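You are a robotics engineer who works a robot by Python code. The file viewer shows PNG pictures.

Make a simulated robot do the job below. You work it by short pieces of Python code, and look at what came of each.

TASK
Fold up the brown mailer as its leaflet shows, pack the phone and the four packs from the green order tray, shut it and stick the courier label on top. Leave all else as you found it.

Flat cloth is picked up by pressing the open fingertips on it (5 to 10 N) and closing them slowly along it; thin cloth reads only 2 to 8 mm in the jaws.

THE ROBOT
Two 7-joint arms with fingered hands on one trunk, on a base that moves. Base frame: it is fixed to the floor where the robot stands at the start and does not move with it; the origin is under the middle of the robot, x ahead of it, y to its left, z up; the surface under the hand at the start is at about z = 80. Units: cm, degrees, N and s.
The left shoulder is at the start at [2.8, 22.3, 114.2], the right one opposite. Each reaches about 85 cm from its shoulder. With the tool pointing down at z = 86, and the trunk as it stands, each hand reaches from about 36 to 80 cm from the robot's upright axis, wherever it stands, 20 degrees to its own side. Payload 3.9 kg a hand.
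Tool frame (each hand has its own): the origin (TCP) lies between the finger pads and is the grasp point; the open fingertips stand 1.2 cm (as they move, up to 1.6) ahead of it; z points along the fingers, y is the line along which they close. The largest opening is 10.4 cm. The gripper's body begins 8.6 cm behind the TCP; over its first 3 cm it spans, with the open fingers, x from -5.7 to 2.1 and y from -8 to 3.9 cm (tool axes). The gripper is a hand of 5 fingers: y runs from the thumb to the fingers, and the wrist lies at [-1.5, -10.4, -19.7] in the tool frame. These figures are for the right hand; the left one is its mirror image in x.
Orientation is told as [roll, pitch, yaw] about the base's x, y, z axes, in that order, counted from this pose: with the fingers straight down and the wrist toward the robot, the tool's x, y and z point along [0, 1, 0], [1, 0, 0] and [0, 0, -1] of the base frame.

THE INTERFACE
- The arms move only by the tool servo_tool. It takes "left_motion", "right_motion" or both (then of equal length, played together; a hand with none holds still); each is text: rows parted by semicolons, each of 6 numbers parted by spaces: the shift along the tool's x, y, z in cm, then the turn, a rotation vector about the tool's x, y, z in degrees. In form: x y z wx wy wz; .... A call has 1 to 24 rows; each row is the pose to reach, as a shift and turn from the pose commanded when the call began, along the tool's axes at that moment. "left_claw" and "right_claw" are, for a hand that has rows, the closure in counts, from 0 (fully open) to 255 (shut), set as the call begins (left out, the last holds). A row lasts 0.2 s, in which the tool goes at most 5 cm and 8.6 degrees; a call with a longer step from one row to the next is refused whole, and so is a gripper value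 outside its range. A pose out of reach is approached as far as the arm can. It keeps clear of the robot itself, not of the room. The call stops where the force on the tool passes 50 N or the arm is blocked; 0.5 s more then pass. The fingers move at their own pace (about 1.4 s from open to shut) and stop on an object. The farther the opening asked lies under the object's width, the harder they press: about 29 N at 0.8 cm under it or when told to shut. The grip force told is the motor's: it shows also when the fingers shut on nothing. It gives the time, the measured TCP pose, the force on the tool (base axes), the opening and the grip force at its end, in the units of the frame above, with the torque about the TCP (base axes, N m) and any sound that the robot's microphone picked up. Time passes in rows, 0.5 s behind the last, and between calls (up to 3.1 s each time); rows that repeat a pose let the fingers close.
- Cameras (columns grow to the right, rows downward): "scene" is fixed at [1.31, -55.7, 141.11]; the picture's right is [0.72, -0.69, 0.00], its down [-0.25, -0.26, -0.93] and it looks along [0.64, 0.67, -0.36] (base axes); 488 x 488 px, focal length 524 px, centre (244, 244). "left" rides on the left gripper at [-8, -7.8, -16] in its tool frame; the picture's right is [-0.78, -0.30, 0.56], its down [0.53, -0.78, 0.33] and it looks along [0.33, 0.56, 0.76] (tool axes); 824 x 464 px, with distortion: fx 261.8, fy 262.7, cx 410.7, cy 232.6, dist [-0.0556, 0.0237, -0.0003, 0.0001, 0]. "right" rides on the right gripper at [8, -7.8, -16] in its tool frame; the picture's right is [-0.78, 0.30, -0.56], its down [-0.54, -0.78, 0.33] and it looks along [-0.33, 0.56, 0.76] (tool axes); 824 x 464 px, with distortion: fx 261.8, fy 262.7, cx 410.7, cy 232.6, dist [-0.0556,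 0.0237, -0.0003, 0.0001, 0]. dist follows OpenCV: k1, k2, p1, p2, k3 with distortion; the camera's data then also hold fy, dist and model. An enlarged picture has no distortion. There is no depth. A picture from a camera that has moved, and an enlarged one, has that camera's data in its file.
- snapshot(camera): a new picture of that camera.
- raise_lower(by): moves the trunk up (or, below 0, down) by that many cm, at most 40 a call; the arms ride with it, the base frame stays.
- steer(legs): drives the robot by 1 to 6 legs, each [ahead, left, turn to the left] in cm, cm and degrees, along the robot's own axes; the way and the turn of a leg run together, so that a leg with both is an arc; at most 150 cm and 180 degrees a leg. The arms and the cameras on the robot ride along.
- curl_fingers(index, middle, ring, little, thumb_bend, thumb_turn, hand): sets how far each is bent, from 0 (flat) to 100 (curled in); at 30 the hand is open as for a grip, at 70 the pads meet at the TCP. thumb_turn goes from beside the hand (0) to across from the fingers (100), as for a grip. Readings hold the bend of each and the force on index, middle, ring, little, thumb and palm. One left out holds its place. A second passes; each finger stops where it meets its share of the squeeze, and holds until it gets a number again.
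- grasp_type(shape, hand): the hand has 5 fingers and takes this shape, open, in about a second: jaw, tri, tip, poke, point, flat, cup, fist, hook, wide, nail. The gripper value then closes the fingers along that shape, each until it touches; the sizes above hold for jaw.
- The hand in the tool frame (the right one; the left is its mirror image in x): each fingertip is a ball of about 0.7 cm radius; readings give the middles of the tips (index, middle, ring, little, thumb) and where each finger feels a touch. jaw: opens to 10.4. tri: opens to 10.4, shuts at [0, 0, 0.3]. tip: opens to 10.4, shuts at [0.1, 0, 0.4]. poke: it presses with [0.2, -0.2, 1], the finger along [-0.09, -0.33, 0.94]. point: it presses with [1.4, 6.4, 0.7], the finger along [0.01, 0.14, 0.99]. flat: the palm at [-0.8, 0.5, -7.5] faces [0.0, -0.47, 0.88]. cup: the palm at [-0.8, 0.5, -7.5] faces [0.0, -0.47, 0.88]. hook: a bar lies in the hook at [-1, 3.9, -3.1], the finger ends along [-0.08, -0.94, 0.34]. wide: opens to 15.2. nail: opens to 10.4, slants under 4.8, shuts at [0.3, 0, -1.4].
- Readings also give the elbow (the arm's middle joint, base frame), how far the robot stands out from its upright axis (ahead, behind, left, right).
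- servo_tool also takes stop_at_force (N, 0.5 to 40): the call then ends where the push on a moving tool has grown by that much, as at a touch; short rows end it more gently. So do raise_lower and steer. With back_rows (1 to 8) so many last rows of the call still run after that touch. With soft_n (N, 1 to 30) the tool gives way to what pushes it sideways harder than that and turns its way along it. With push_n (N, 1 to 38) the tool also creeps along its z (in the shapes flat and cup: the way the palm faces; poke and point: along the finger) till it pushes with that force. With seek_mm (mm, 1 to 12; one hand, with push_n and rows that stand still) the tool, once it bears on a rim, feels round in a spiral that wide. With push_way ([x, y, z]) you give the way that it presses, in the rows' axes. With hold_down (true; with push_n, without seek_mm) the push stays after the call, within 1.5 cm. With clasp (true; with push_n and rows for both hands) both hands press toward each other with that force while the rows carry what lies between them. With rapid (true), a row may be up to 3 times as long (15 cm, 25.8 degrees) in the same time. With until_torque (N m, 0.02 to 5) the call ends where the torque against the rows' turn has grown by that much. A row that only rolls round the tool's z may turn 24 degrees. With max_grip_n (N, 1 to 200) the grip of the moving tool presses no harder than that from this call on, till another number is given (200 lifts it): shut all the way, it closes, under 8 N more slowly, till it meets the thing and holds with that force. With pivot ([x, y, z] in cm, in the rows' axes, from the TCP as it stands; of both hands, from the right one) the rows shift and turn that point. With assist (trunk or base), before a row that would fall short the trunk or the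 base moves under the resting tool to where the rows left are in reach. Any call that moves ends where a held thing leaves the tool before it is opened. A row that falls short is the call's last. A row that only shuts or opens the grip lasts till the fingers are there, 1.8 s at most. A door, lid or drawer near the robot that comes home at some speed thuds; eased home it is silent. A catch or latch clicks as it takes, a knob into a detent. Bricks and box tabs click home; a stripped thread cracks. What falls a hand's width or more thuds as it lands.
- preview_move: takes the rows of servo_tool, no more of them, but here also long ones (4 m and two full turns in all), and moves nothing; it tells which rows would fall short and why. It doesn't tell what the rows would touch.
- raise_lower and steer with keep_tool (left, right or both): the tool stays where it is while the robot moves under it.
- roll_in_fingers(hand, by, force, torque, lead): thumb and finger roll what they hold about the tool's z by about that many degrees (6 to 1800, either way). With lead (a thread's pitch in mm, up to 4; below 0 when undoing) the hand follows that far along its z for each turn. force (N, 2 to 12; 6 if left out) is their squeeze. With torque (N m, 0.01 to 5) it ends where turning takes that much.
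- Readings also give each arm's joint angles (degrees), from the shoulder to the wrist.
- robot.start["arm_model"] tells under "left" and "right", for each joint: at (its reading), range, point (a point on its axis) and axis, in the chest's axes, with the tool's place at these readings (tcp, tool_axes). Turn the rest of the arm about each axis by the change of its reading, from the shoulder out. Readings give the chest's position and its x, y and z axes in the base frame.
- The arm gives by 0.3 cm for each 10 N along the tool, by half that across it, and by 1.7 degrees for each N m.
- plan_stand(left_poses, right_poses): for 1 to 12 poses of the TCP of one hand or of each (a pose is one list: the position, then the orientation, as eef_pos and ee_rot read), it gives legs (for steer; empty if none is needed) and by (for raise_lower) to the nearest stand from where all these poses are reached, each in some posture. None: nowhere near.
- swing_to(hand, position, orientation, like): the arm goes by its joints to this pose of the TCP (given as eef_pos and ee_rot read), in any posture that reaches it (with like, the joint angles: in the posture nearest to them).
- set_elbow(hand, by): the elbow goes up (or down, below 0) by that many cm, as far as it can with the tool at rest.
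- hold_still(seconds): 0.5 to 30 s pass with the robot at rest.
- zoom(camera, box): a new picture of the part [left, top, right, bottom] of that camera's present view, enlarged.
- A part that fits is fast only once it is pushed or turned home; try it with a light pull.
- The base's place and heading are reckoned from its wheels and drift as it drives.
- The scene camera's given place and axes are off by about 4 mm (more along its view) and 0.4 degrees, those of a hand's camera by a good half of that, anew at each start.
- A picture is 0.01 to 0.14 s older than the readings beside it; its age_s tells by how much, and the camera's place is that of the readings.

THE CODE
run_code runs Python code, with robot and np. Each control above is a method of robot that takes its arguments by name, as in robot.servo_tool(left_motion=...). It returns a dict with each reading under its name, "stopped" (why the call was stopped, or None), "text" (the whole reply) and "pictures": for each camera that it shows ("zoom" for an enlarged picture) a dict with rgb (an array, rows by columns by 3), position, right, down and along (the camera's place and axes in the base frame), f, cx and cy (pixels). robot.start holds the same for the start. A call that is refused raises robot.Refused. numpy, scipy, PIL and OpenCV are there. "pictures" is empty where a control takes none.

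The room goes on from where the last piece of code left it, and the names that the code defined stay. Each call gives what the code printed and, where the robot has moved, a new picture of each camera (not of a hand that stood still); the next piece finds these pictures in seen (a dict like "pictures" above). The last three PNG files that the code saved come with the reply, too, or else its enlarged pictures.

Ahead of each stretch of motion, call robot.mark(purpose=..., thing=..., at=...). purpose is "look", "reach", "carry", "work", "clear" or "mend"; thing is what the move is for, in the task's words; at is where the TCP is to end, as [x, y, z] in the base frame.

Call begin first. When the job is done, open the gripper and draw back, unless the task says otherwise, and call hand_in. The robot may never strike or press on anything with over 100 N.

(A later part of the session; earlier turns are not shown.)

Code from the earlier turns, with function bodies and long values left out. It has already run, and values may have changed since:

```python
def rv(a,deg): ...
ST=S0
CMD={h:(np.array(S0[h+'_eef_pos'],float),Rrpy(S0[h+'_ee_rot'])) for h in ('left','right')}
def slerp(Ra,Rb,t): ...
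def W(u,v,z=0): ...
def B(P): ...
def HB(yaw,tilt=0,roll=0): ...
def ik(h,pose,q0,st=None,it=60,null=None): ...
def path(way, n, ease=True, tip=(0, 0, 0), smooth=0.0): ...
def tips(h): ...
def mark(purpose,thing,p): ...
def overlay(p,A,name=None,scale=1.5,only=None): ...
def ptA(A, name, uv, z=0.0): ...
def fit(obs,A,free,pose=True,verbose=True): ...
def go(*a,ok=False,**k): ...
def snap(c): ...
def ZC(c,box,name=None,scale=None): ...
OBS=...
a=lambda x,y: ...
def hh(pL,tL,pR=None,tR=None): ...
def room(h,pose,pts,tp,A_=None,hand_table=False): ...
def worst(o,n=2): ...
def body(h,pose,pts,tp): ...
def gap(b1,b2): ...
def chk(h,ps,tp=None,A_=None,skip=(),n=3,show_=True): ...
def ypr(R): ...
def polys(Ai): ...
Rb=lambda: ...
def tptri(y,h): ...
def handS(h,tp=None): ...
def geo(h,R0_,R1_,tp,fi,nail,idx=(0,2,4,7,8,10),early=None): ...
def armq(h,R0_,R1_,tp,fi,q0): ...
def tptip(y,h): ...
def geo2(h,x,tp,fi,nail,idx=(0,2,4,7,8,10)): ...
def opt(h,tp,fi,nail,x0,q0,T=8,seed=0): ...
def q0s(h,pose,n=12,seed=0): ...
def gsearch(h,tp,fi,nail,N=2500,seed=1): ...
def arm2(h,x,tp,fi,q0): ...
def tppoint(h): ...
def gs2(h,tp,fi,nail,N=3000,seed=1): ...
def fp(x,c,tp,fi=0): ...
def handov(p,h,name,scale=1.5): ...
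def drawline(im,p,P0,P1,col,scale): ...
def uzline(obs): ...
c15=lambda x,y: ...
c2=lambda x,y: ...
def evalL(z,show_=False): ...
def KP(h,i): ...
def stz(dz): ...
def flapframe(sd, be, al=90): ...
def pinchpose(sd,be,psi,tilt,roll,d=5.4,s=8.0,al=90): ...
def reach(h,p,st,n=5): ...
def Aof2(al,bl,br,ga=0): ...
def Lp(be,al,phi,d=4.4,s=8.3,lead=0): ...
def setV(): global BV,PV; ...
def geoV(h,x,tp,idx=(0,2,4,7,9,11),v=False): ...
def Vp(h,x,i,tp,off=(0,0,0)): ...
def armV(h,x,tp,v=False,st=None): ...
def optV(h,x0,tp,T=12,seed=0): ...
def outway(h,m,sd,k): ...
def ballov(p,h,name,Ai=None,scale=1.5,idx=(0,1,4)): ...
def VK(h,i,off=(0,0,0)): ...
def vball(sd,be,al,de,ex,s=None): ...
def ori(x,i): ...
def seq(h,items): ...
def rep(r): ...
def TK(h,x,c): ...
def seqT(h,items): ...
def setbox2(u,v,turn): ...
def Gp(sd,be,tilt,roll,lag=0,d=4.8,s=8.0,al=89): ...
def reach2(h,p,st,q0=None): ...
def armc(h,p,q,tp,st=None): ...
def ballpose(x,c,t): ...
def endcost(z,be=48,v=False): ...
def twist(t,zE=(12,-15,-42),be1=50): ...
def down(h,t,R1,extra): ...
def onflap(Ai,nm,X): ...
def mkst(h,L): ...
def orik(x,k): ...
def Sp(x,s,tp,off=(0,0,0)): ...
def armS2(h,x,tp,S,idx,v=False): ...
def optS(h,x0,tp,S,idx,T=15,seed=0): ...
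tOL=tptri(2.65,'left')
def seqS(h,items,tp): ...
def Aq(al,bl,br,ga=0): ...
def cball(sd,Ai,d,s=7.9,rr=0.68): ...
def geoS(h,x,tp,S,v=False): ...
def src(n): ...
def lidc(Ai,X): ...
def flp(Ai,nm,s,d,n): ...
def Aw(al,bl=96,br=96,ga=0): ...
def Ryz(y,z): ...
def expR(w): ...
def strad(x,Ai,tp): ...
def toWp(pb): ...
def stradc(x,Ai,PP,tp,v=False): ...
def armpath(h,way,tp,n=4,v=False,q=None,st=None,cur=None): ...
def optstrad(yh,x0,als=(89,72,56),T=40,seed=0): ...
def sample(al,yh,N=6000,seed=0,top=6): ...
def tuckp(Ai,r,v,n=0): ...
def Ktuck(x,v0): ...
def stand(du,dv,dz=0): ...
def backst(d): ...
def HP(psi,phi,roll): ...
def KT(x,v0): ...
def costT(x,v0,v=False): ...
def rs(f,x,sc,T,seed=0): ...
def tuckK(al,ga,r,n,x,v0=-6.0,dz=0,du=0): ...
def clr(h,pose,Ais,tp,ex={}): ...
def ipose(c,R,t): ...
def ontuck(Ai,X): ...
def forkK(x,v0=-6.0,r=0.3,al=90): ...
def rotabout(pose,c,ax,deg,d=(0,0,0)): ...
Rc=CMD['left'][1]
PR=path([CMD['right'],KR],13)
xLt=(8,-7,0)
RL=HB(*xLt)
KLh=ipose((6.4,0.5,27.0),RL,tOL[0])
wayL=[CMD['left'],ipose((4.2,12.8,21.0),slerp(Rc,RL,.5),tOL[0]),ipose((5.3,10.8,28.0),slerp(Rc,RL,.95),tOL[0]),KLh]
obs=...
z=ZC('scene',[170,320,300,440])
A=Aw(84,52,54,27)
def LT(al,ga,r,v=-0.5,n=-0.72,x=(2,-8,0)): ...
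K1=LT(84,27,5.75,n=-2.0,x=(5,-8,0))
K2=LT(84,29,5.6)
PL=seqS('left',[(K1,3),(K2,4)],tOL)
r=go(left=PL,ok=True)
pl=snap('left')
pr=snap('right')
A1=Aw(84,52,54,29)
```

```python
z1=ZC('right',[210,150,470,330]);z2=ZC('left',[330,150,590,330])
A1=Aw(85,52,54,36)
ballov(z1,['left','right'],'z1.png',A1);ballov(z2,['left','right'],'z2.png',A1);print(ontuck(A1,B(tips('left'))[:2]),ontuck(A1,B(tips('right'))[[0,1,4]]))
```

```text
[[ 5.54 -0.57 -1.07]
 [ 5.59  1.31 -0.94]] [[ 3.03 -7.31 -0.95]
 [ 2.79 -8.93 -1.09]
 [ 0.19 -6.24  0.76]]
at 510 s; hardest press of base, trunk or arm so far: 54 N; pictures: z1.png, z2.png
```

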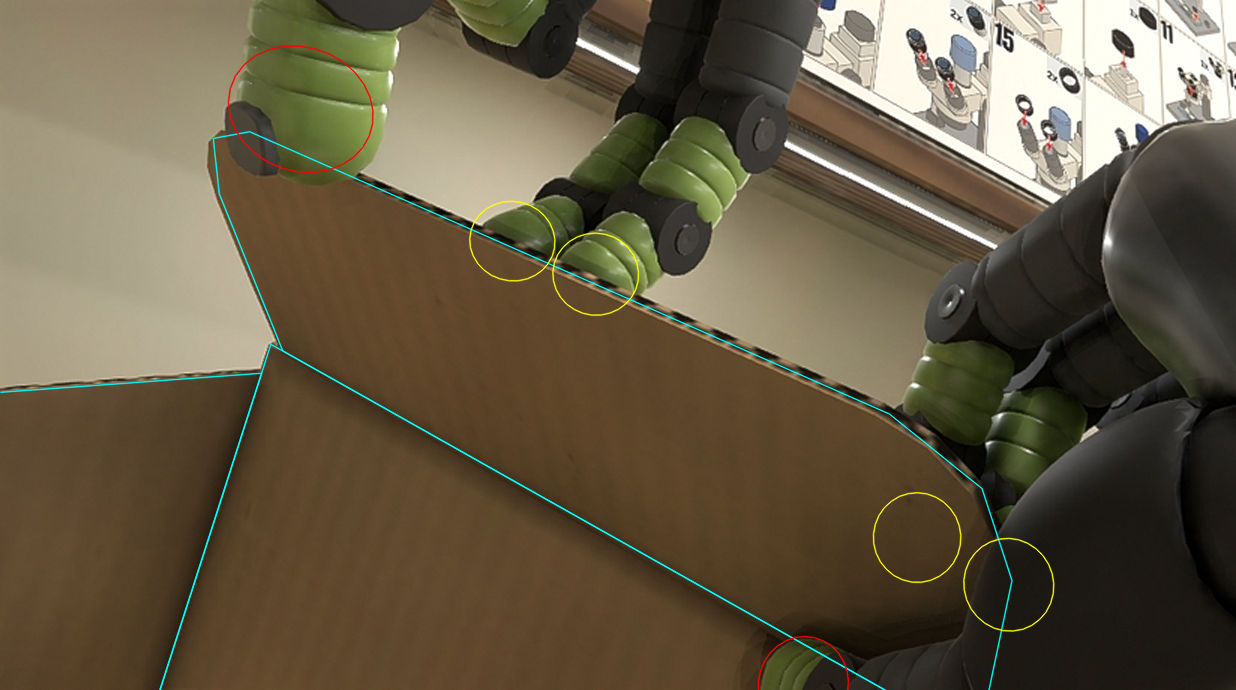

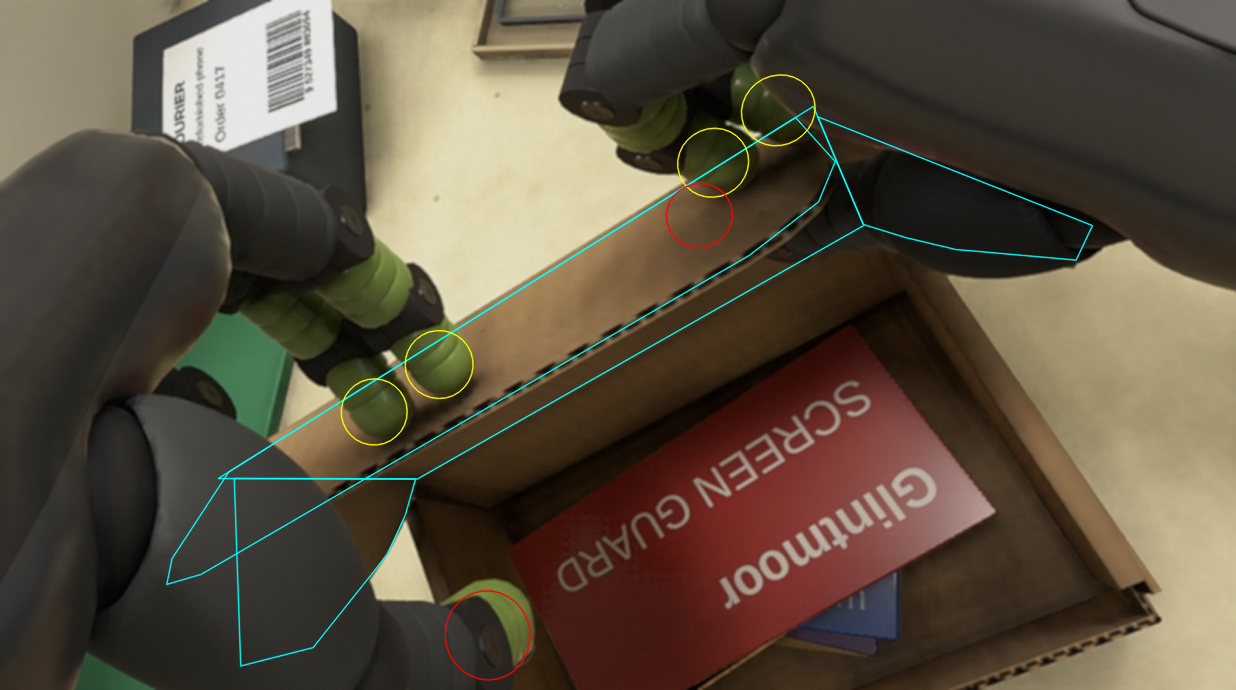

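```python
A=Aw(85,52,54,35.5);A['F']=83.6
t108=tptri(3.7,'right');cT=CMD['right'][0]+CMD['right'][1]@t108[4];print(B(cT).round(2),B(tips('right')[4]).round(2),lidc(A,B(cT))[0].round(2),ypr(CMD['right'][1]))
RR0=CMD['right'][1]
def RA(s,v,dphi,al=85.5,dro=0):
    R=rv(Rb()@[0,1,0],dphi)@RR0@rv([0,1,0],dro);return (W(*ptA(Aw(al),'lid',(13.55+s,v),0.55))-R@t108[4],R)
stg=[(48,5.5,11.6,1),(64,5.35,10.6,2),(82,5.25,9.7,3)]
for ga,rr,s,dp in stg:
    KLx=LT(85.5,ga,rr,n=-0.75);KRx=RA(s,-6.4,dp);Ai=Aw(85.5,52,54,ga)
    print(ga,B(KLx[0]+KLx[1]@tOL[0]).round(1),B(KRx[0]+KRx[1]@t108[4]).round(1),worst(clr('right',KRx,[Ai],t108),4),'|',worst(clr('left',KLx,[Ai],tOL),2),hh(KLx,tOL,KRx,t108))
PL=seqS('left',[(LT(85.5,ga,rr,n=-0.75),3) for ga,rr,s,dp in stg],tOL);PR=seqS('right',[(RA(s,-6.4,dp),3) for ga,rr,s,dp in stg],t108[4:])
print(chk('left',PL,tOL),chk('right',PR,t108))
```

```text
[ 5.61 -6.4  19.38] [ 5.21 -6.24 19.23] [[12.18 -6.4  -0.32]] [41.5 59.3 11.3]
48 [ 2.1 -0.5 23.5] [ 5.6 -6.4 18.8] lid/thumb -0.5 tuck/thumb -0.1 dR/thumbM 1.6 dL/index 9.0 | tuck/middle -0.3 lid/middle 4.5 ('indexP', 'indexM', 4.7)
64 [ 1.3 -0.5 22.2] [ 5.6 -6.4 17.8] lid/thumb -0.5 tuck/thumbB -0.2 dR/thumbM 1.3 dL/index 9.0 | tuck/middle -0.3 lid/middleM 3.9 ('indexP', 'indexM', 5.4)
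82 [ 0.8 -0.5 20.7] [ 5.7 -6.4 16.9] lid/thumb -0.5 tuck/thumbB -0.4 dR/thumbM 1.0 B/thumb 8.8 | tuck/middle -0.3 lid/middleM 3.3 ('indexP', 'indexM', 5.9)
  chk left l [118  69 -65 106  98 -98  17] e0.0 sw 67 el [ 41  33 105] lwall/elbow 3.1 shelf/palm 15.2 table/upper 17.0
  chk left m [114  68 -60 106  97 -99  17] e0.0 sw 65 el [ 42  33 104] lwall/elbow 3.5 shelf/palm 15.2 table/upper 16.6
  chk right l [ 138  -17 -112  100 -153   88  -43] e0.0 sw -135 el [ 31 -31 117] table/wrist 15.9 btray2/thumb 17.2 bin/upper 17.2
  chk right m [ 125  -13 -103  100 -164   93  -56] e0.0 sw -118 el [ 33 -34 112] bin/elbow 15.4 table/wrist 15.9 btray2/thumb 17.2
(np.True_, np.float64(3.146396199978766)) (np.True_, np.float64(15.404755946874015))
at 510 s; hardest press of base, trunk or arm so far: 54 N; pictures: scene
```

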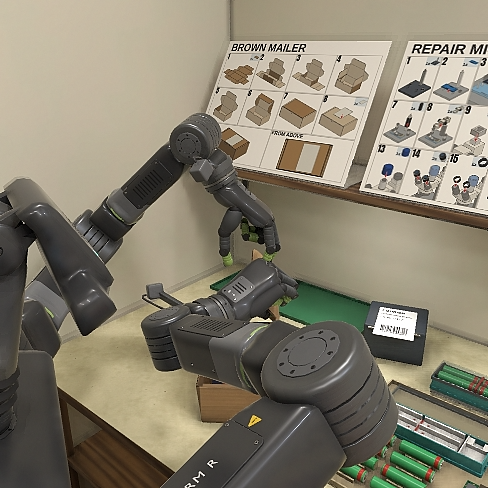

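```python
stg=[(48,5.5,11.2,-6.8,1,84.5),(64,5.35,9.9,-7.2,2,83.5),(82,5.25,8.9,-7.3,3,83.5)]
for ga,rr,s,v,dp,al in stg:
    KLx=LT(al,ga,rr,n=-0.75);KRx=RA(s,v,dp,al+.5);Ai=Aw(al,52,54,ga);Ai['B']=85.3;Ai['lid']=94.7-al
    print(ga,B(KLx[0]+KLx[1]@tOL[0]).round(1),B(KRx[0]+KRx[1]@t108[4]).round(1),worst(clr('right',KRx,[Ai],t108),4))
PL=seqS('left',[(LT(al,ga,rr,n=-0.75),3) for ga,rr,s,v,dp,al in stg],tOL);PR=seqS('right',[(RA(s,v,dp,al+.5),3) for ga,rr,s,v,dp,al in stg],t108[4:])
okL=chk('left',PL,tOL);okR=chk('right',PR,t108);assert okL[0] and okL[1]>2 and okR[0]
mark('work','tuck flap of the mailer',PL[-1][0])
r=go(left=PL,right=PR,right_claw=108,ok=True);rep(r)
pl=snap('left');pr=snap('right')
A1=Aw(83.5,52,54,82)
ballov(pl,['left','right'],'l.png',A1);ballov(pr,['left','right'],'r.png',A1)
```

```text
48 [ 1.8 -0.5 23.4] [ 5.5 -6.8 18.4] lid/thumb -0.5 tuck/thumb 0.2 dR/thumbM 1.2 dL/index 9.0
64 [ 0.7 -0.5 22. ] [ 5.4 -7.2 17.1] lid/thumb -0.5 dR/thumbM 0.5 tuck/thumbM 0.6 B/thumb 9.0
82 [ 0.3 -0.5 20.4] [ 5.5 -7.3 16.1] lid/thumb -0.5 dR/thumbM 0.2 tuck/thumbB 0.7 B/thumb 8.0
  chk left l [118  70 -65 107  99 -97  17] e0.0 sw 67 el [ 41  33 104] lwall/elbow 2.7 shelf/palm 15.2 table/upper 17.0
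  chk left m [114  69 -60 107  98 -99  17] e0.0 sw 65 el [ 41  33 104] lwall/elbow 3.1 shelf/palm 15.2 table/elbow 16.5
  chk right l [ 138  -17 -113  102 -153   89  -42] e0.0 sw -136 el [ 30 -31 117] table/wrist 15.1 btray2/thumb 16.6 btray/thumb 17.2
  chk right m [ 125  -13 -104  102 -164   94  -55] e0.0 sw -119 el [ 33 -34 112] table/wrist 15.1 bin/elbow 15.3 btray2/thumb 16.6
  [left off [ 0.18 -0.08  0.2 ] 0.4 deg]
  [right off [-0.07  0.26 -0.11] 0.2 deg]
t 512.1 stopped=None
 L box[-2.12  0.36 21.39] rot[0.3, 7.8, -44.5] F[0.5, 0.4, 4.9] T[-0.01, -0.12, 0.03] open 3.90 grip 0.1 ff[1.0, 3.1, 0.0, 0.1, 0.0, 0.0]
    q[ 114   69  -59  107   97 -100   18] elbow[41.26, 32.87, 103.45]
 R box[ 7.11 -6.54 19.16] rot[23.1, -54.7, -24.7] F[-1.2, 1.0, -0.4] T[0.02, 0.04, 0.0] open 7.04 grip 0.0 ff[0.0, 0.0, 0.1, 0.0, 0.7, 0.0]
    q[ 124  -13 -103  102 -165   96  -56] elbow[33.0, -34.48, 111.15]
 extra {'left_touch': [[-1.1, 2.83, 1.19], [1.18, 2.49, 1.17], None, None, None], 'right_touch': [None, None, None, None, [-0.44, -4.46, 0.66]], "left joints allow a turn about the tool's z of": [90.0, -130.0], "right joints allow a turn about the tool's z of": [40.0, -30.0], 'hardest press of base, trunk or arm so far': '54 N', 'stops so far': 1}
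[[-0.95, 2.69, 0.37], [0.86, 2.64, 0.4], [2.53, -0.72, -5.53], [3.57, -0.83, -6.13], [0.02, -2.87, 0.29]] [[0.89, 3.72, 0.31], [-0.84, 3.68, 0.44], [-2.54, -0.68, -5.46], [-3.62, -0.78, -6.16], [-0.08, -4.91, 0.3]]
[[ 0.53 -0.5  20.65]
 [-5.    0.29 21.49]] [[ 8.72 -4.89 22.23]
 [ 4.69 -7.45 14.98]] [[-1.1, 2.83, 1.19], [1.18, 2.49, 1.17], None, None, None] [None, None, None, None, [-0.44, -4.46, 0.66]]
mean F box [0.06 0.64 4.9 ] [-1.55 -0.18 -0.4 ]
at 513 s; hardest press of base, trunk or arm so far: 54 N; pictures: scene, right, left, l.png, r.png
```

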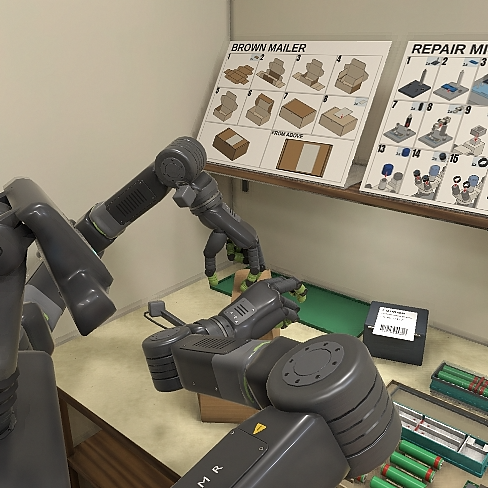

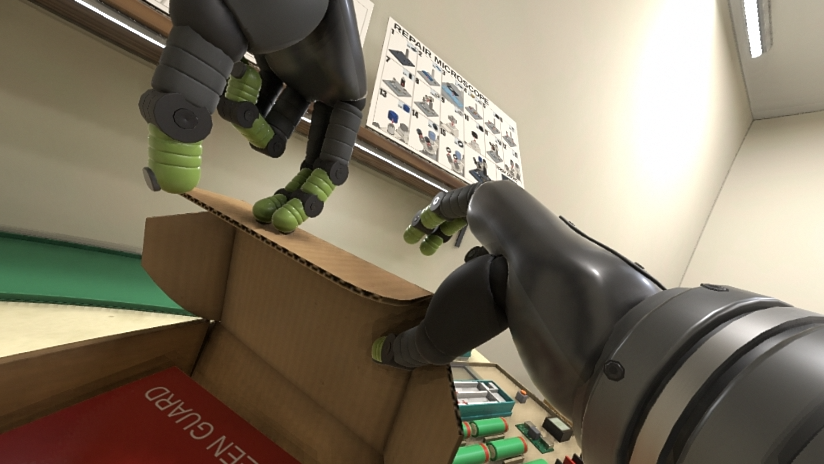

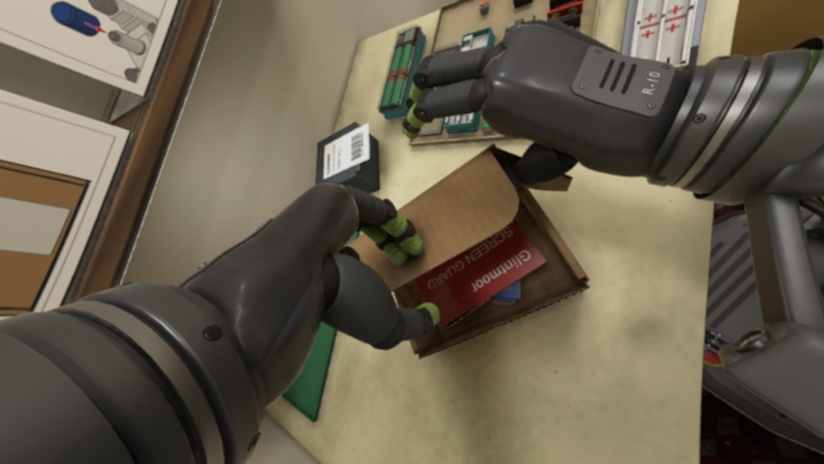

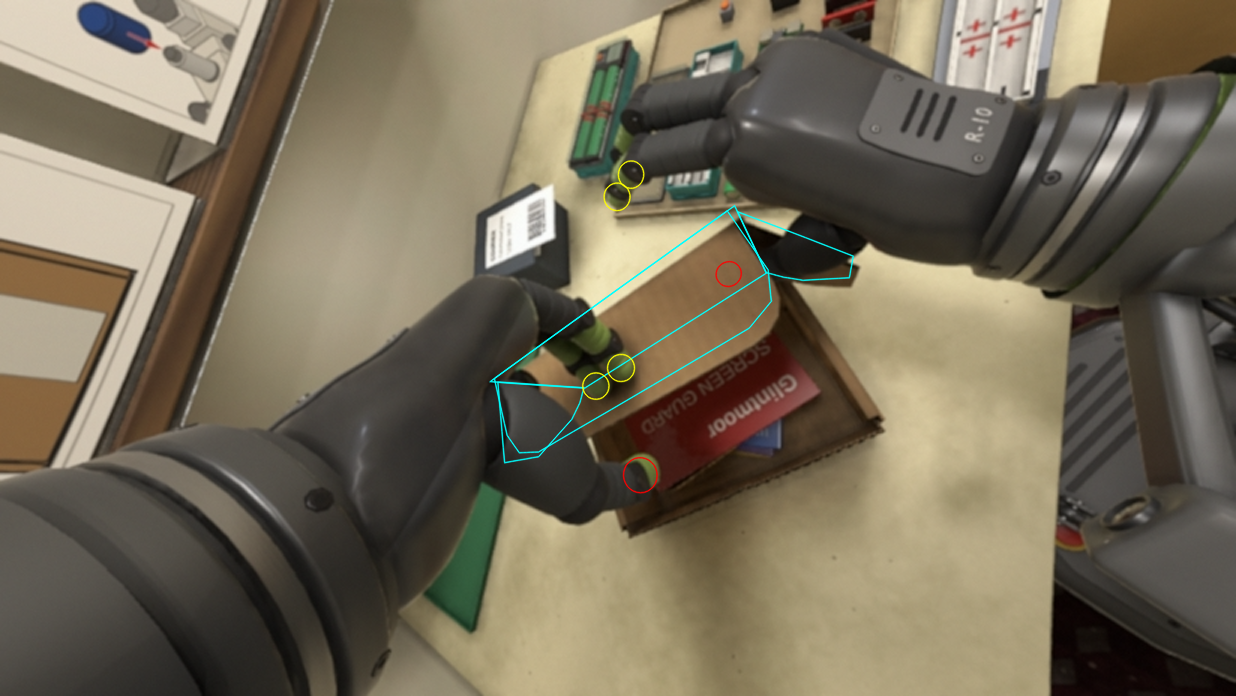

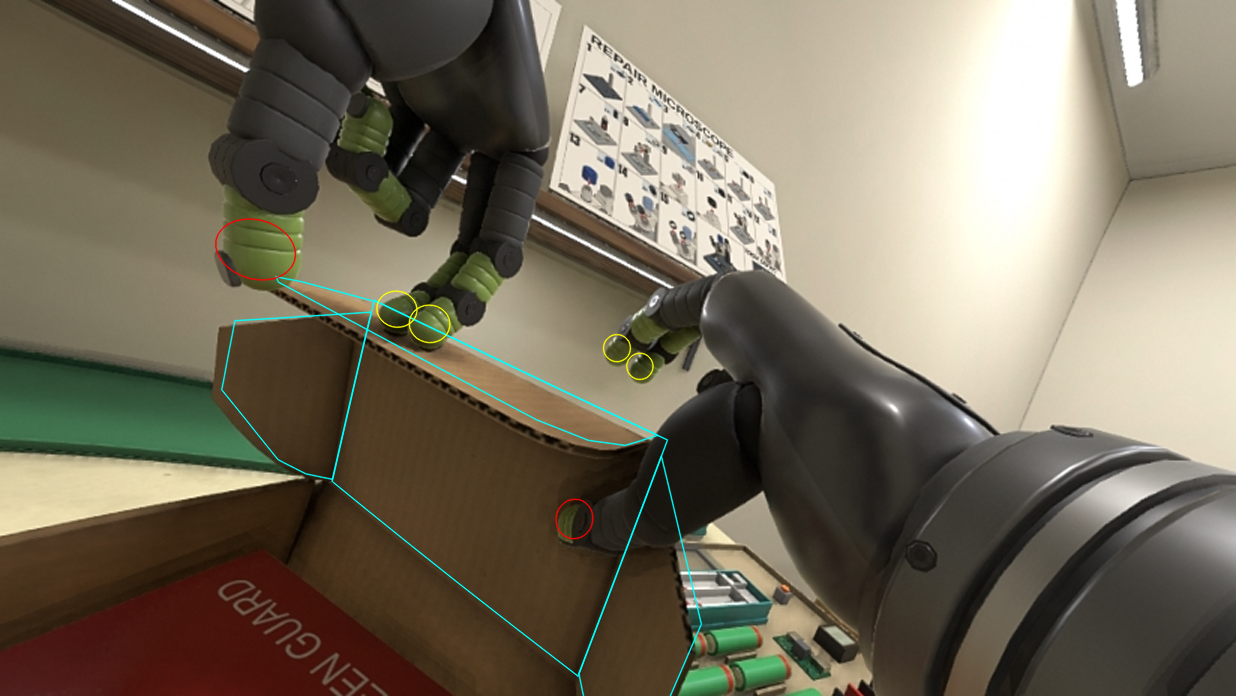

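```python
obs=[(pl,'F',(-13.45,10.5),a(630,536)),(pl,'F',(-13.45,-10.5),a(884,432)),(pl,'SL',(-6.55,17.95),a(622,529)),(pl,'SR',(-6.55,-17.95),a(884,419)),(pl,'dR',(18.95,-15.85),a(853,287)),(pl,'dR',(23,-15.85),a(859,267)),(pl,'lid',(25.9,-9.72),a(738,217)),
(pr,'dL',(23,15.85),a(218,328)),(pr,'dL',(18.95,15.85),a(212,398)),(pr,'dR',(23,-15.85),a(694,640)),(pr,'tuck',(32.3,-7.1),a(533,438)),(pr,'tuck',(32.3,7.1),a(276,294))]
A=fit(obs,{**A1,'B':85.3,'lid':14},['F','lid','dL','dR','tuck'])
ballov(pl,['left','right'],'l.png',A);ballov(pr,['left','right'],'r.png',A);print(180-A['B']-A['lid'],ontuck(A,B(tips('left'))[:2]),lidc(A,B(tips('right')))[0].round(2))
def Aw(al,bl=96,br=96,ga=None):
    Bw=np.interp(al,[65,80],[87,85.3]);return {**A,'B':Bw,'lid':180-Bw-al,'dL':bl,'dR':br,'tuck':GA if ga is None else ga}
GA=90
RS={al:sample(al,2.65,top=3,N=5000) for al in (88,70,50)}
```

```text
box at [ 6.74 -9.69] turn -52.3 {'F': np.float64(85.0), 'lid': np.float64(13.0), 'dL': np.float64(62.8), 'dR': np.float64(55.7), 'tuck': np.float64(83.9)} res [0.11 0.16 0.34 0.18 0.23 0.16 0.37 0.45 0.28 0.11 0.34 0.57]
81.6649524216994 [[ 4.57 -0.47 -1.33]
 [ 4.7   1.34 -1.33]] [[ 14.53  -4.76   3.98]
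 [ 13.87  -5.94   5.07]
 [ 13.72 -11.97   0.55]
 [ 13.73 -13.23   0.82]
 [  7.93  -7.37  -1.02]]
alpha 88 half 2.65 909
  0.81   thumb [8.7 3.3] idx/mid [[11.0, -7.2, 0.6], [9.9, -8.2, 1.5]] nail 0.27 lid/index 0.7 tuck/indexM 0.8 dR/thumb 0.9 SR/thumb 7.6 ypr [46.5 27.7 37.8] wrist [ -1. -29.  26.]
      q [ 115    6  -89  111 -148   68  -55] e0.0 m15 bin/elbow 4.4 chest 7.2 el [ 17. -53.  27.]
  0.81   thumb [9.1 3.5] idx/mid [[11.0, -7.2, 0.6], [9.9, -8.3, 1.5]] nail 0.23 lid/index 0.7 tuck/indexM 0.8 dR/thumb 0.9 SR/thumb 8.0 ypr [40.1 22.6 35. ] wrist [ -2. -27.  28.]
      q [ 116    4  -86  108 -142   74  -59] e0.0 m22 bin/elbow 5.6 chest 6.3 el [ 17. -52.  27.]
  0.82   thumb [8.5 3.2] idx/mid [[11.0, -7.2, 0.6], [9.9, -8.1, 1.6]] nail 0.29 lid/index 0.7 tuck/indexM 0.8 dR/thumb 0.9 SR/thumb 7.5 ypr [49.4 30.2 37.5] wrist [ -0. -29.  25.]
      q [ 115    7  -91  112 -151   66  -54] e0.0 m12 bin/elbow 4.2 chest 7.5 el [ 18. -53.  27.]
alpha 70 half 2.65 853
  0.86   thumb [8.9 2.8] idx/mid [[11.0, -6.5, 0.6], [10.0, -7.4, 1.7]] nail 0.39 lid/index 0.7 tuck/indexM 0.9 dR/thumb 0.9 SR/thumb 6.5 ypr [57.3 35.1 18.4] wrist [ -4. -28.  26.]
      q [ 122    1  -95  112 -150   69  -65] e0.0 m13 chest 4.5 bin/elbow 9.4 el [ 15. -51.  31.]
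  0.86   thumb [9.1 2.9] idx/mid [[11.0, -6.6, 0.6], [9.9, -7.5, 1.6]] nail 0.40 lid/index 0.7 dR/thumb 0.9 tuck/indexM 0.9 SR/thumb 6.6 ypr [56.6 34.1 21.2] wrist [ -4. -28.  26.]
      q [ 121    2  -94  112 -150   68  -64] e0.0 m14 chest 4.7 bin/elbow 8.7 el [ 16. -51.  30.]
  0.86   thumb [9.  2.8] idx/mid [[11.0, -6.5, 0.6], [10.0, -7.4, 1.7]] nail 0.39 lid/index 0.7 tuck/indexM 0.9 dR/thumb 0.9 SR/thumb 6.6 ypr [56.1 33.9 17.9] wrist [ -4. -28.  26.]
      q [ 123    1  -94  111 -148   70  -66] e0.0 m16 chest 4.3 bin/elbow 9.7 el [ 15. -50.  31.]
alpha 50 half 2.65 518
  1.23   thumb [9.2 2.3] idx/mid [[11.0, -6.1, 0.6], [9.8, -6.7, 1.7]] nail 0.58 lid/index 0.7 dR/thumb 0.9 tuck/indexM 1.2 SR/thumb 4.6 ypr [69.5 38.   6.8] wrist [ -5. -28.  24.]
      q [ 126    0 -101  114 -156   60  -69] e0.0 m8 chest 4.2 bin/elbow 11.6 el [ 14. -50.  33.]
  1.30   thumb [9.2 2.2] idx/mid [[11.0, -6.0, 0.6], [9.7, -6.6, 1.7]] nail 0.60 lid/index 0.7 dR/thumb 0.9 tuck/indexM 1.2 SR/thumb 4.6 ypr [70.6 37.1  8.2] wrist [ -4. -28.  24.]
      q [ 126    1 -101  113 -155   58  -69] e0.0 m8 chest 4.8 bin/elbow 11.2 el [ 14. -51.  33.]
  1.42   thumb [9.4 3.2] idx/mid [[9.9, -6.4, 0.6], [8.3, -7.1, 1.1]] nail 0.52 lid/index 0.7 dR/thumb 0.9 tuck/indexM 2.1 SR/thumb 4.1 ypr [61.8 32.4 28.2] wrist [ -3. -29.  23.]
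      q [ 117    3  -96  114 -155   62  -58] e0.0 m9 chest 5.4 bin/elbow 6.2 el [ 16. -51.  28.]
at 513 s; hardest press of base, trunk or arm so far: 54 N; pictures: l.png, r.png
```

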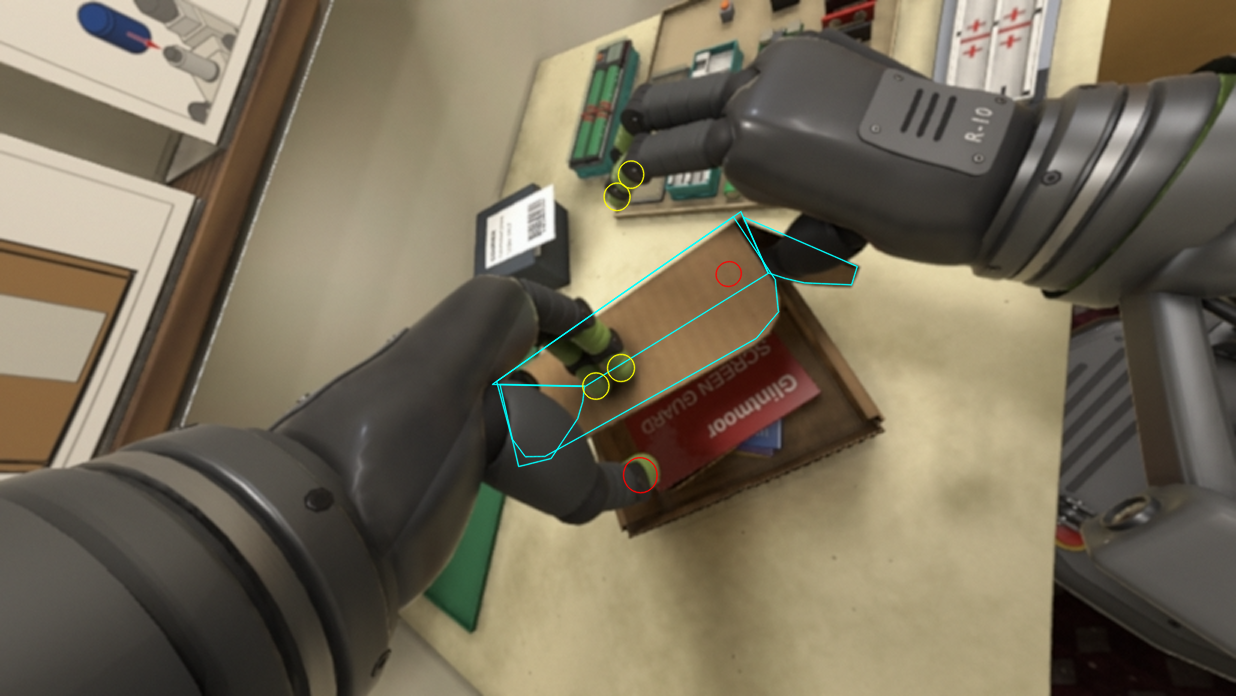

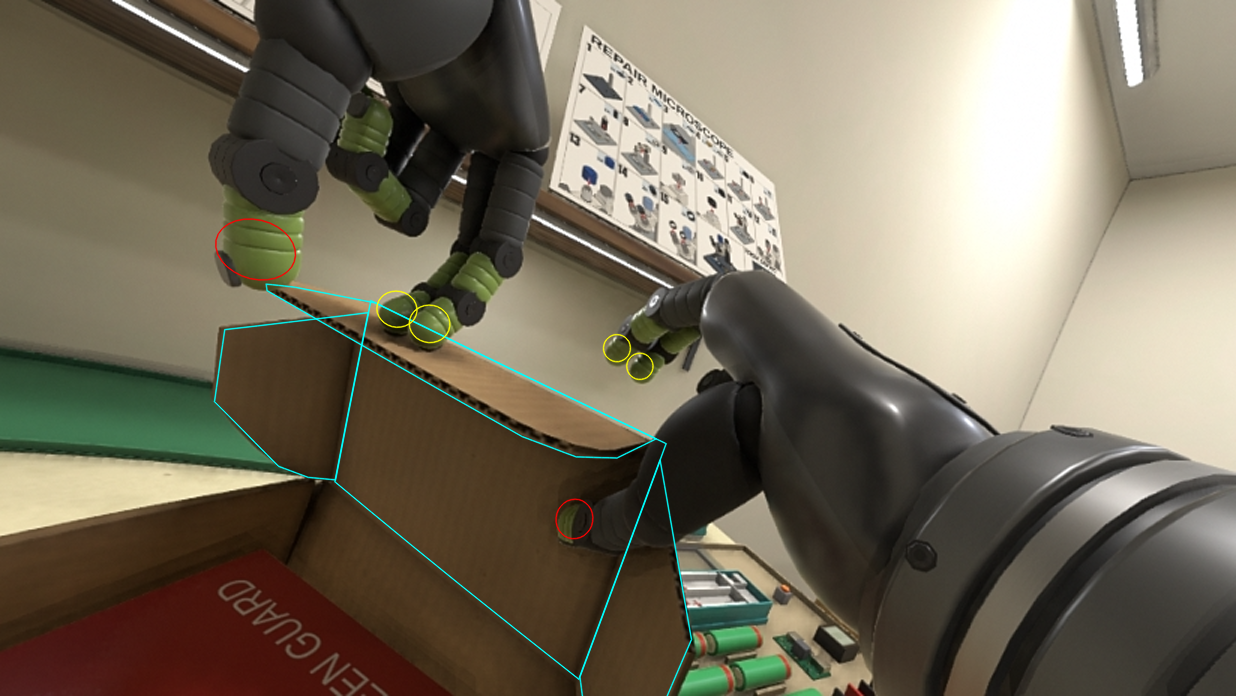

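```python
A['tuck']=81;A['lid']=13.5
tR=np.array(ST['right_fingertips']);t160=tptri(2.65,'right');Rc=CMD['right'][1];xS=(44,26,36);RSd=HB(*xS)
AA=[Aw(81,62,56,81),Aw(84,62,56,92)]
way=[CMD['right'],ipose((2.4,-9.4,15.6),Rc,tR[4]),ipose((1.2,-12.0,17.9),slerp(Rc,RSd,.3),tR[4]),ipose((2.0,-14.6,17.2),slerp(Rc,RSd,.75),tR[4]),ipose((2.4,-14.6,15.0),RSd,tR[4])]
PR=path(way,12,smooth=.35,tip=tR[4]);print(chk('right',PR,tR))
for p in PR: print(B(p[0]+p[1]@tR[4]).round(1),B(p[0]+p[1]@tR[0]).round(1),worst(clr('right',p,AA,tR),3))
print(onflap(AA[1],'dR',B(PR[-1][0]+np.array([tR[4],t160[4]])@PR[-1][1].T)),worst(clr('right',PR[-1],AA,t160),3))
```

```text
chk right l [ 127   10  -98  117 -143   65  -46] e0.0 sw -111 el [ 29 -46 113] bin/elbow 9.4 bin/upper 12.6 btray2/middle 14.8
  chk right m [ 114   11  -87  117 -146   72  -57] e0.0 sw -96 el [ 31 -47 107] bin/elbow 2.9 counter/elbow 10.8 btray2/middle 14.8
(np.True_, np.float64(2.93359804553421))
[ 4.  -8.3 15.3] [ 8.  -5.6 22.6] dR/thumbM 0.0 lid/thumb 0.7 tuck/thumbM 0.8
[ 2.8 -9.2 15.6] [ 6.8 -6.6 22.9] dR/thumbM 0.2 tuck/thumbM 1.3 lid/thumb 1.8
[  2.1 -10.1  16.3] [ 6.4 -7.4 23.3] dR/thumbM 0.2 tuck/thumb 1.5 tuck/thumbM 1.9
[  1.6 -11.1  17.1] [ 6.3 -8.2 23.8] dR/thumb 0.0 tuck/thumb 1.6 lid/thumb 3.0
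[  1.3 -12.   17.7] [ 6.4 -8.9 24.1] dR/thumb 0.2 tuck/thumb 2.0 lid/middle 3.2
[  1.4 -12.7  17.7] [ 6.9 -9.4 23.6] dR/thumb 0.1 tuck/thumb 2.6 lid/middle 3.1
[  1.6 -13.4  17.5] [ 7.4 -9.9 23. ] dR/thumb 0.2 lid/index 2.8 tuck/index 2.9
[  1.8 -14.1  17.3] [  7.9 -10.4  22.4] dR/thumb 0.6 lid/index 2.6 tuck/index 2.7
[  2.  -14.5  16.9] [  8.3 -10.6  21.6] dR/thumb 0.8 lid/index 2.4 tuck/index 2.5
[  2.2 -14.6  16.2] [  8.6 -10.5  20.4] dR/thumb 0.8 lid/index 2.1 tuck/index 2.2
[  2.3 -14.6  15.5] [  8.8 -10.4  19.4] dR/thumb 0.9 lid/index 2.1 tuck/index 2.3
[  2.4 -14.6  15. ] [  9.  -10.2  18.6] dR/thumb 0.9 lid/index 2.2 tuck/index 2.5
[[ 8.17  5.88 -1.92]
 [ 8.84  3.78 -2.15]] dR/thumb 1.1 lid/index 1.4 tuck/index 2.1
at 515 s; hardest press of base, trunk or arm so far: 54 N; pictures: scene
```

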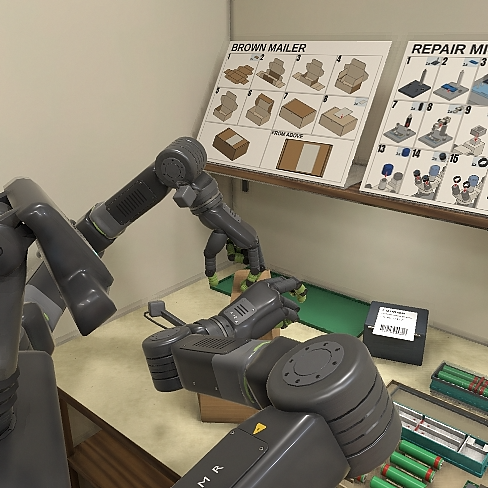

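```python
print(OBS)
for al in (88,70,50):
    out=[]
    for c,x in RS[al][:400]:
        Ai=Aw(al);p,Rl=strad(x,Ai,t160);w=p+Rl@[-1.5,-10.4,-19.7];out.append((c+0.15*(w@[0.35,-0.8,-0.3]),x,c))
    out.sort(key=lambda t:t[0])
    for s_,x,c in out[:3]:
        print(al,'%.2f'%c,end='');stradc(x,Aw(al),polys(Aw(al)),t160,v=True);armpath('right',[toWp(strad(x,Aw(al),t160))],t160,v=True)
```

```text
{'btray': (-3.3, 10, -62, -30.3, 2.5), 'btray2': (10, 28, -62, -30.3, 4.5), 'holder': (-13.7, -6.3, -58, -35.2, 3.3), 'printer': (29, 45, -35, -19, 9.5), 'htab': (-11.4, -8.9, -35.3, -33.3, 1.2), 'bin': (-41, -13, -85, -62.5, 17.5)}
88 1.15   thumb [9.2 3.7] idx/mid [[9.8, -6.9, 0.6], [9.6, -8.5, 1.4]] nail 0.11 lid/indexM 0.6 tuck/indexM 0.8 dR/thumb 0.9 SR/thumb 8.1 ypr [28.1  8.6  7.4] wrist [ -5. -19.  35.]
      q [ 123  -12  -82   84 -118   93  -84] e0.0 m10 chest 5.9 bin/elbow 14.7 el [ 11. -44.  31.]
88 1.20   thumb [9.1 4. ] idx/mid [[9.8, -7.3, 0.6], [9.4, -8.9, 1.2]] nail 0.07 dR/middle 0.6 lid/indexM 0.6 tuck/indexM 0.8 SR/thumb 8.0 ypr [23.2  8.7  9.5] wrist [ -5. -18.  34.]
      q [ 121  -13  -81   84 -120   97  -79] e0.0 m9 chest 5.4 bin/elbow 14.7 el [ 11. -44.  30.]
88 1.37   thumb [9.2 3.8] idx/mid [[9.5, -6.9, 0.6], [9.4, -8.5, 1.4]] nail 0.11 lid/indexM 0.6 tuck/thumbM 0.7 dR/thumb 0.9 SR/thumb 8.1 ypr [26.9  6.2  4.5] wrist [ -4. -17.  35.]
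      q [ 123  -14  -82   80 -115   95  -87] e0.0 m8 chest 6.4 btray2/middle 15.3 el [ 10. -44.  31.]
70 1.72   thumb [9.3 3.4] idx/mid [[9.2, -6.5, 0.6], [8.5, -7.9, 1.4]] nail 0.36 lid/index 0.7 dR/thumb 0.9 tuck/thumbM 1.2 SR/thumb 6.6 ypr [35.9 13.3 10.1] wrist [ -7. -21.  32.]
      q [ 122  -10  -84   93 -123   88  -80] e0.0 m12 chest 3.7 bin/elbow 13.6 el [ 11. -45.  31.]
70 1.78   thumb [9.4 3.2] idx/mid [[9.2, -6.3, 0.6], [8.6, -7.7, 1.5]] nail 0.40 lid/index 0.7 dR/thumb 0.9 tuck/thumbM 1.1 SR/thumb 6.8 ypr [38.8 12.3  7.6] wrist [ -6. -21.  33.]
      q [ 123  -10  -84   92 -120   86  -85] e0.0 m12 chest 4.2 bin/elbow 14.0 el [ 11. -45.  31.]
70 2.06   thumb [9.3 3.4] idx/mid [[8.9, -6.5, 0.6], [8.4, -8.0, 1.4]] nail 0.35 lid/index 0.7 dR/thumb 0.9 tuck/thumbM 0.9 SR/thumb 6.6 ypr [34.  11.2  4.3] wrist [ -7. -19.  33.]
      q [ 123  -14  -84   87 -119   92  -85] e0.0 m8 chest 3.7 bin/elbow 15.6 el [ 10. -44.  31.]
50 1.23   thumb [9.2 2.3] idx/mid [[11.0, -6.1, 0.6], [9.8, -6.7, 1.7]] nail 0.58 lid/index 0.7 dR/thumb 0.9 tuck/indexM 1.2 SR/thumb 4.6 ypr [69.5 38.   6.8] wrist [ -5. -28.  24.]
      q [ 126    0 -101  114 -156   60  -69] e0.0 m8 chest 4.2 bin/elbow 11.6 el [ 14. -50.  33.]
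50 1.30   thumb [9.2 2.2] idx/mid [[11.0, -6.0, 0.6], [9.7, -6.6, 1.7]] nail 0.60 lid/index 0.7 dR/thumb 0.9 tuck/indexM 1.2 SR/thumb 4.6 ypr [70.6 37.1  8.2] wrist [ -4. -28.  24.]
      q [ 126    1 -101  113 -155   58  -69] e0.0 m8 chest 4.8 bin/elbow 11.2 el [ 14. -51.  33.]
50 1.51   thumb [9.4 3.1] idx/mid [[10.3, -6.3, 0.6], [8.9, -7.1, 1.3]] nail 0.52 lid/index 0.7 dR/thumb 0.9 tuck/indexM 1.6 SR/thumb 4.3 ypr [61.1 34.8 19.2] wrist [ -6. -28.  23.]
      q [ 120   -1  -97  114 -154   68  -62] e0.0 m10 chest 3.6 bin/elbow 9.0 el [ 15. -50.  30.]
at 515 s; hardest press of base, trunk or arm so far: 54 N; pictures: none, as the robot has not moved
```

```python
def bod(h,K,tp,q=None):
    q=np.array(ST[h+'_joint angles'] if q is None else q,float)
    for p in path([CMD[h],K],4,ease=False): q,e,pts=ik(h,p,q,it=15)
    return body(h,K,pts,tp),q,worst(room(h,K,pts,tp),1)
def RSt(x,al,s,d,be=95,tp=t160): return fp(x,flp(Aw(al,60,be),'dR',s,d,-0.9),tp,4)
for xl in ((2,-8,0),(2,-14,0),(2,-14,8)):
  LS=[fp(xl,tuckp(Aw(al,60,85,ga),rr,-0.5,-0.95),tOL) for al,ga,rr in ((84,92,4.9),(87,112,5.2),(87,135,5.3))]
  bl=[bod('left',K,tOL) for K in LS];print('L',xl,[(b_[1].round().astype(int).tolist(),b_[2]) for b_ in bl][::2],worst(clr('left',LS[-1],[Aw(87,60,85,135)],tOL),3))
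  if xl==(2,-8,0):
    for x in ((34,16,12),(36,18,22),(40,22,28),(44,26,36)):
        K=RSt(x,87,8.7,3.5,86);br=bod('right',K,t160);print('  R',x,br[2],[gap(b_[0],br[0]) for b_ in bl],lidc(Aw(87),B(K[0]+t160[:2]@K[1].T))[0].round(1).tolist(),worst(clr('right',K,[Aw(87,60,86,g_) for g_ in (92,112,135)],t160),4))
```

```text
L (2, -8, 0) [([113, 69, -60, 107, 97, -98, 17], 'lwall/elbow 3.1'), ([108, 70, -62, 109, 94, -93, 17], 'lwall/elbow 2.8')] tuck/middleM -0.4 lid/middleP 0.5 dL/littleP 6.0
  R (34, 16, 12) bin/elbow 12.3 [('cam', 'cam', 2.8), ('cam', 'cam', 1.7), ('cam', 'cam', 0.6)] [[10.0, -7.5, 0.6], [9.6, -8.9, 1.6]] lid/index -0.4 dR/thumb -0.1 tuck/indexM 0.3 SR/thumb 7.4
  R (36, 18, 22) bin/elbow 9.1 [('cam', 'cam', 4.6), ('cam', 'cam', 3.6), ('cam', 'cam', 2.8)] [[10.2, -7.7, 0.7], [9.5, -9.0, 1.6]] lid/index -0.3 dR/thumb -0.1 tuck/indexM 0.4 SR/thumb 7.4
  R (40, 22, 28) bin/elbow 7.2 [('cam', 'cam', 6.8), ('cam', 'cam', 6.0), ('cam', 'cam', 5.2)] [[10.6, -7.7, 0.6], [9.7, -8.9, 1.5]] lid/index -0.4 dR/thumb -0.1 tuck/indexM 0.3 SR/thumb 7.4
  R (44, 26, 36) bin/elbow 4.8 [('indexM', 'index', 8.2), ('indexM', 'index', 7.5), ('indexM', 'index', 6.7)] [[10.8, -7.9, 0.6], [9.7, -8.9, 1.5]] lid/index -0.4 dR/thumb -0.1 tuck/index 0.3 SR/thumb 7.4
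L (2, -14, 0) [([114, 65, -61, 103, 97, -104, 17], 'lwall/elbow 5.1'), ([110, 66, -63, 105, 95, -99, 17], 'lwall/elbow 4.8')] tuck/middleM -0.6 lid/middleP 0.1 dL/littleP 5.7
L (2, -14, 8) [([116, 63, -62, 107, 92, -107, 18], 'lwall/elbow 5.7'), ([112, 64, -64, 109, 89, -102, 19], 'lwall/elbow 5.5')] tuck/middleM -0.5 lid/middleP 0.1 dL/littleP 6.5
at 515 s; hardest press of base, trunk or arm so far: 54 N; pictures: none, as the robot has not moved
```

```python
xS=(38,20,25);RSd=HB(*xS);Kpre=fp(xS,flp(Aw(84,62,56),'dR',8.6,3.9,-2.0),t160,4);print(B(Kpre[0]+RSd@tR[4]).round(1))
way=[CMD['right'],ipose((2.2,-9.3,15.8),Rc,tR[4]),ipose((1.0,-11.7,18.3),slerp(Rc,RSd,.3),tR[4]),ipose((1.6,-14.3,18.0),slerp(Rc,RSd,.75),tR[4]),Kpre]
PR=path(way,12,smooth=.35,tip=tR[4]);okR=chk('right',PR,tR)
xl=(2,-9,0);KL2=fp(xl,tuckp(Aw(84,60,56,92),4.8,-0.5,-0.95),tOL);PL=path([CMD['left'],KL2],5)+[KL2]*7;okL=chk('left',PL,tOL)
for p in PR: print(B(p[0]+p[1]@tR[4]).round(1),worst(clr('right',p,AA,tR),2),hh(KL2,tOL,p,tR))
assert okR[0] and okR[1]>4 and okL[0] and okL[1]>2
mark('reach','right dust flap and lid of the mailer',Kpre[0])
r=go(left=PL,right=PR,ok=True);rep(r)
pl=snap('left');pr=snap('right')
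A1=Aw(84,60,56,92)
ballov(pl,['left','right'],'l.png',A1);ballov(pr,['left','right'],'r.png',A1)
```

```text
[  2.2 -14.6  14.8]
  chk right l [ 128    5  -94  111 -129   72  -59] e0.0 sw -111 el [ 30 -44 114] bin/elbow 11.3 bin/upper 13.2 btray2/middle 14.5
  chk right m [ 117    5  -84  111 -135   81  -68] e0.0 sw -97 el [ 32 -44 108] bin/elbow 6.0 counter/elbow 13.6 btray2/middle 14.5
  chk left l [113  68 -60 106  97 -99  17] e0.0 sw 65 el [ 42  33 104] lwall/elbow 3.2 table/elbow 16.3 shelf/palm 16.5
  chk left m [113  68 -60 106  97 -99  17] e0.0 sw 65 el [ 42  33 104] lwall/elbow 3.2 table/elbow 16.3 shelf/palm 16.5
[ 4.  -8.2 15.4] dR/thumbM 0.1 tuck/thumbM 0.7 ('indexP', 'index', 5.8)
[ 2.8 -9.  15.8] dR/thumbM 0.4 tuck/thumbM 1.1 ('indexP', 'index', 5.6)
[ 1.9 -9.9 16.4] dR/thumb 0.5 dR/thumbM 0.7 ('indexP', 'index', 5.9)
[  1.5 -10.8  17.3] dR/thumb 0.4 tuck/thumb 1.2 ('indexP', 'index', 6.5)
[  1.1 -11.6  18.1] dR/thumb 0.6 tuck/thumb 1.5 ('indexP', 'index', 7.0)
[  1.2 -12.4  18.2] dR/thumb 0.7 tuck/thumb 2.2 ('indexP', 'index', 7.7)
[  1.3 -13.1  18.1] dR/thumb 0.7 tuck/thumb 2.9 ('indexP', 'index', 8.3)
[  1.5 -13.8  18.1] dR/thumb 0.9 lid/index 2.7 ('cam', 'cam', 8.0)
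[  1.7 -14.2  17.6] dR/thumb 0.8 lid/index 2.2 ('cam', 'cam', 7.9)
[  1.9 -14.4  16.6] dR/thumb 0.6 lid/index 1.7 ('cam', 'cam', 7.9)
[  2.1 -14.5  15.6] dR/thumb 0.7 lid/index 1.8 ('cam', 'cam', 8.0)
[  2.2 -14.6  14.8] dR/thumb 0.8 lid/index 2.0 ('cam', 'cam', 8.2)
  [left off [ 0.14 -0.1   0.18] 0.1 deg]
  [right off [-0.1   0.09 -0.03] 0.3 deg]
t 520.1 stopped=None
 L box[-1.57  0.33 20.8 ] rot[0.0, 8.9, -45.1] F[0.6, 0.1, 3.4] T[-0.06, -0.06, 0.06] open 3.97 grip 0.1 ff[3.1, 0.1, 0.1, 0.0, 0.0, 0.0]
    q[117  68 -62 106  98 -99  17] elbow[41.78, 32.49, 103.85]
 R box[  6.13 -12.45  16.63] rot[26.4, -18.0, -18.1] F[0.6, -0.1, 1.1] T[-0.02, -0.02, 0.0] open 5.96 grip 0.0 ff[0.1, 0.0, 0.1, 0.0, 0.0, 0.0]
    q[ 122    5  -86  111 -132   80  -65] elbow[31.59, -44.16, 110.09]
 extra {'left_touch': [[-0.61, 2.91, 1.16], None, None, None, None], "left joints allow a turn about the tool's z of": [90.0, -130.0], "right joints allow a turn about the tool's z of": [280.0, -160.0], 'hardest press of base, trunk or arm so far': '54 N', 'stops so far': 1}
[[-0.95, 2.69, 0.37], [0.9, 2.71, 0.46], [2.53, -0.72, -5.53], [3.57, -0.83, -6.13], [0.02, -2.87, 0.29]] [[0.89, 3.72, 0.31], [-0.84, 3.68, 0.44], [-2.54, -0.68, -5.46], [-3.62, -0.78, -6.16], [0.02, -3.85, 0.23]]
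[[ 1.06 -0.53 20.02]
 [-4.45  0.25 20.96]] [[  8.74  -9.94  17.89]
 [  2.92 -14.09  15.25]] [[-0.61, 2.91, 1.16], None, None, None, None] None
mean F box [0.34 0.51 3.4 ] [0.48 0.37 1.1 ]
at 520 s; hardest press of base, trunk or arm so far: 54 N; pictures: scene, right, left, l.png, r.png
```

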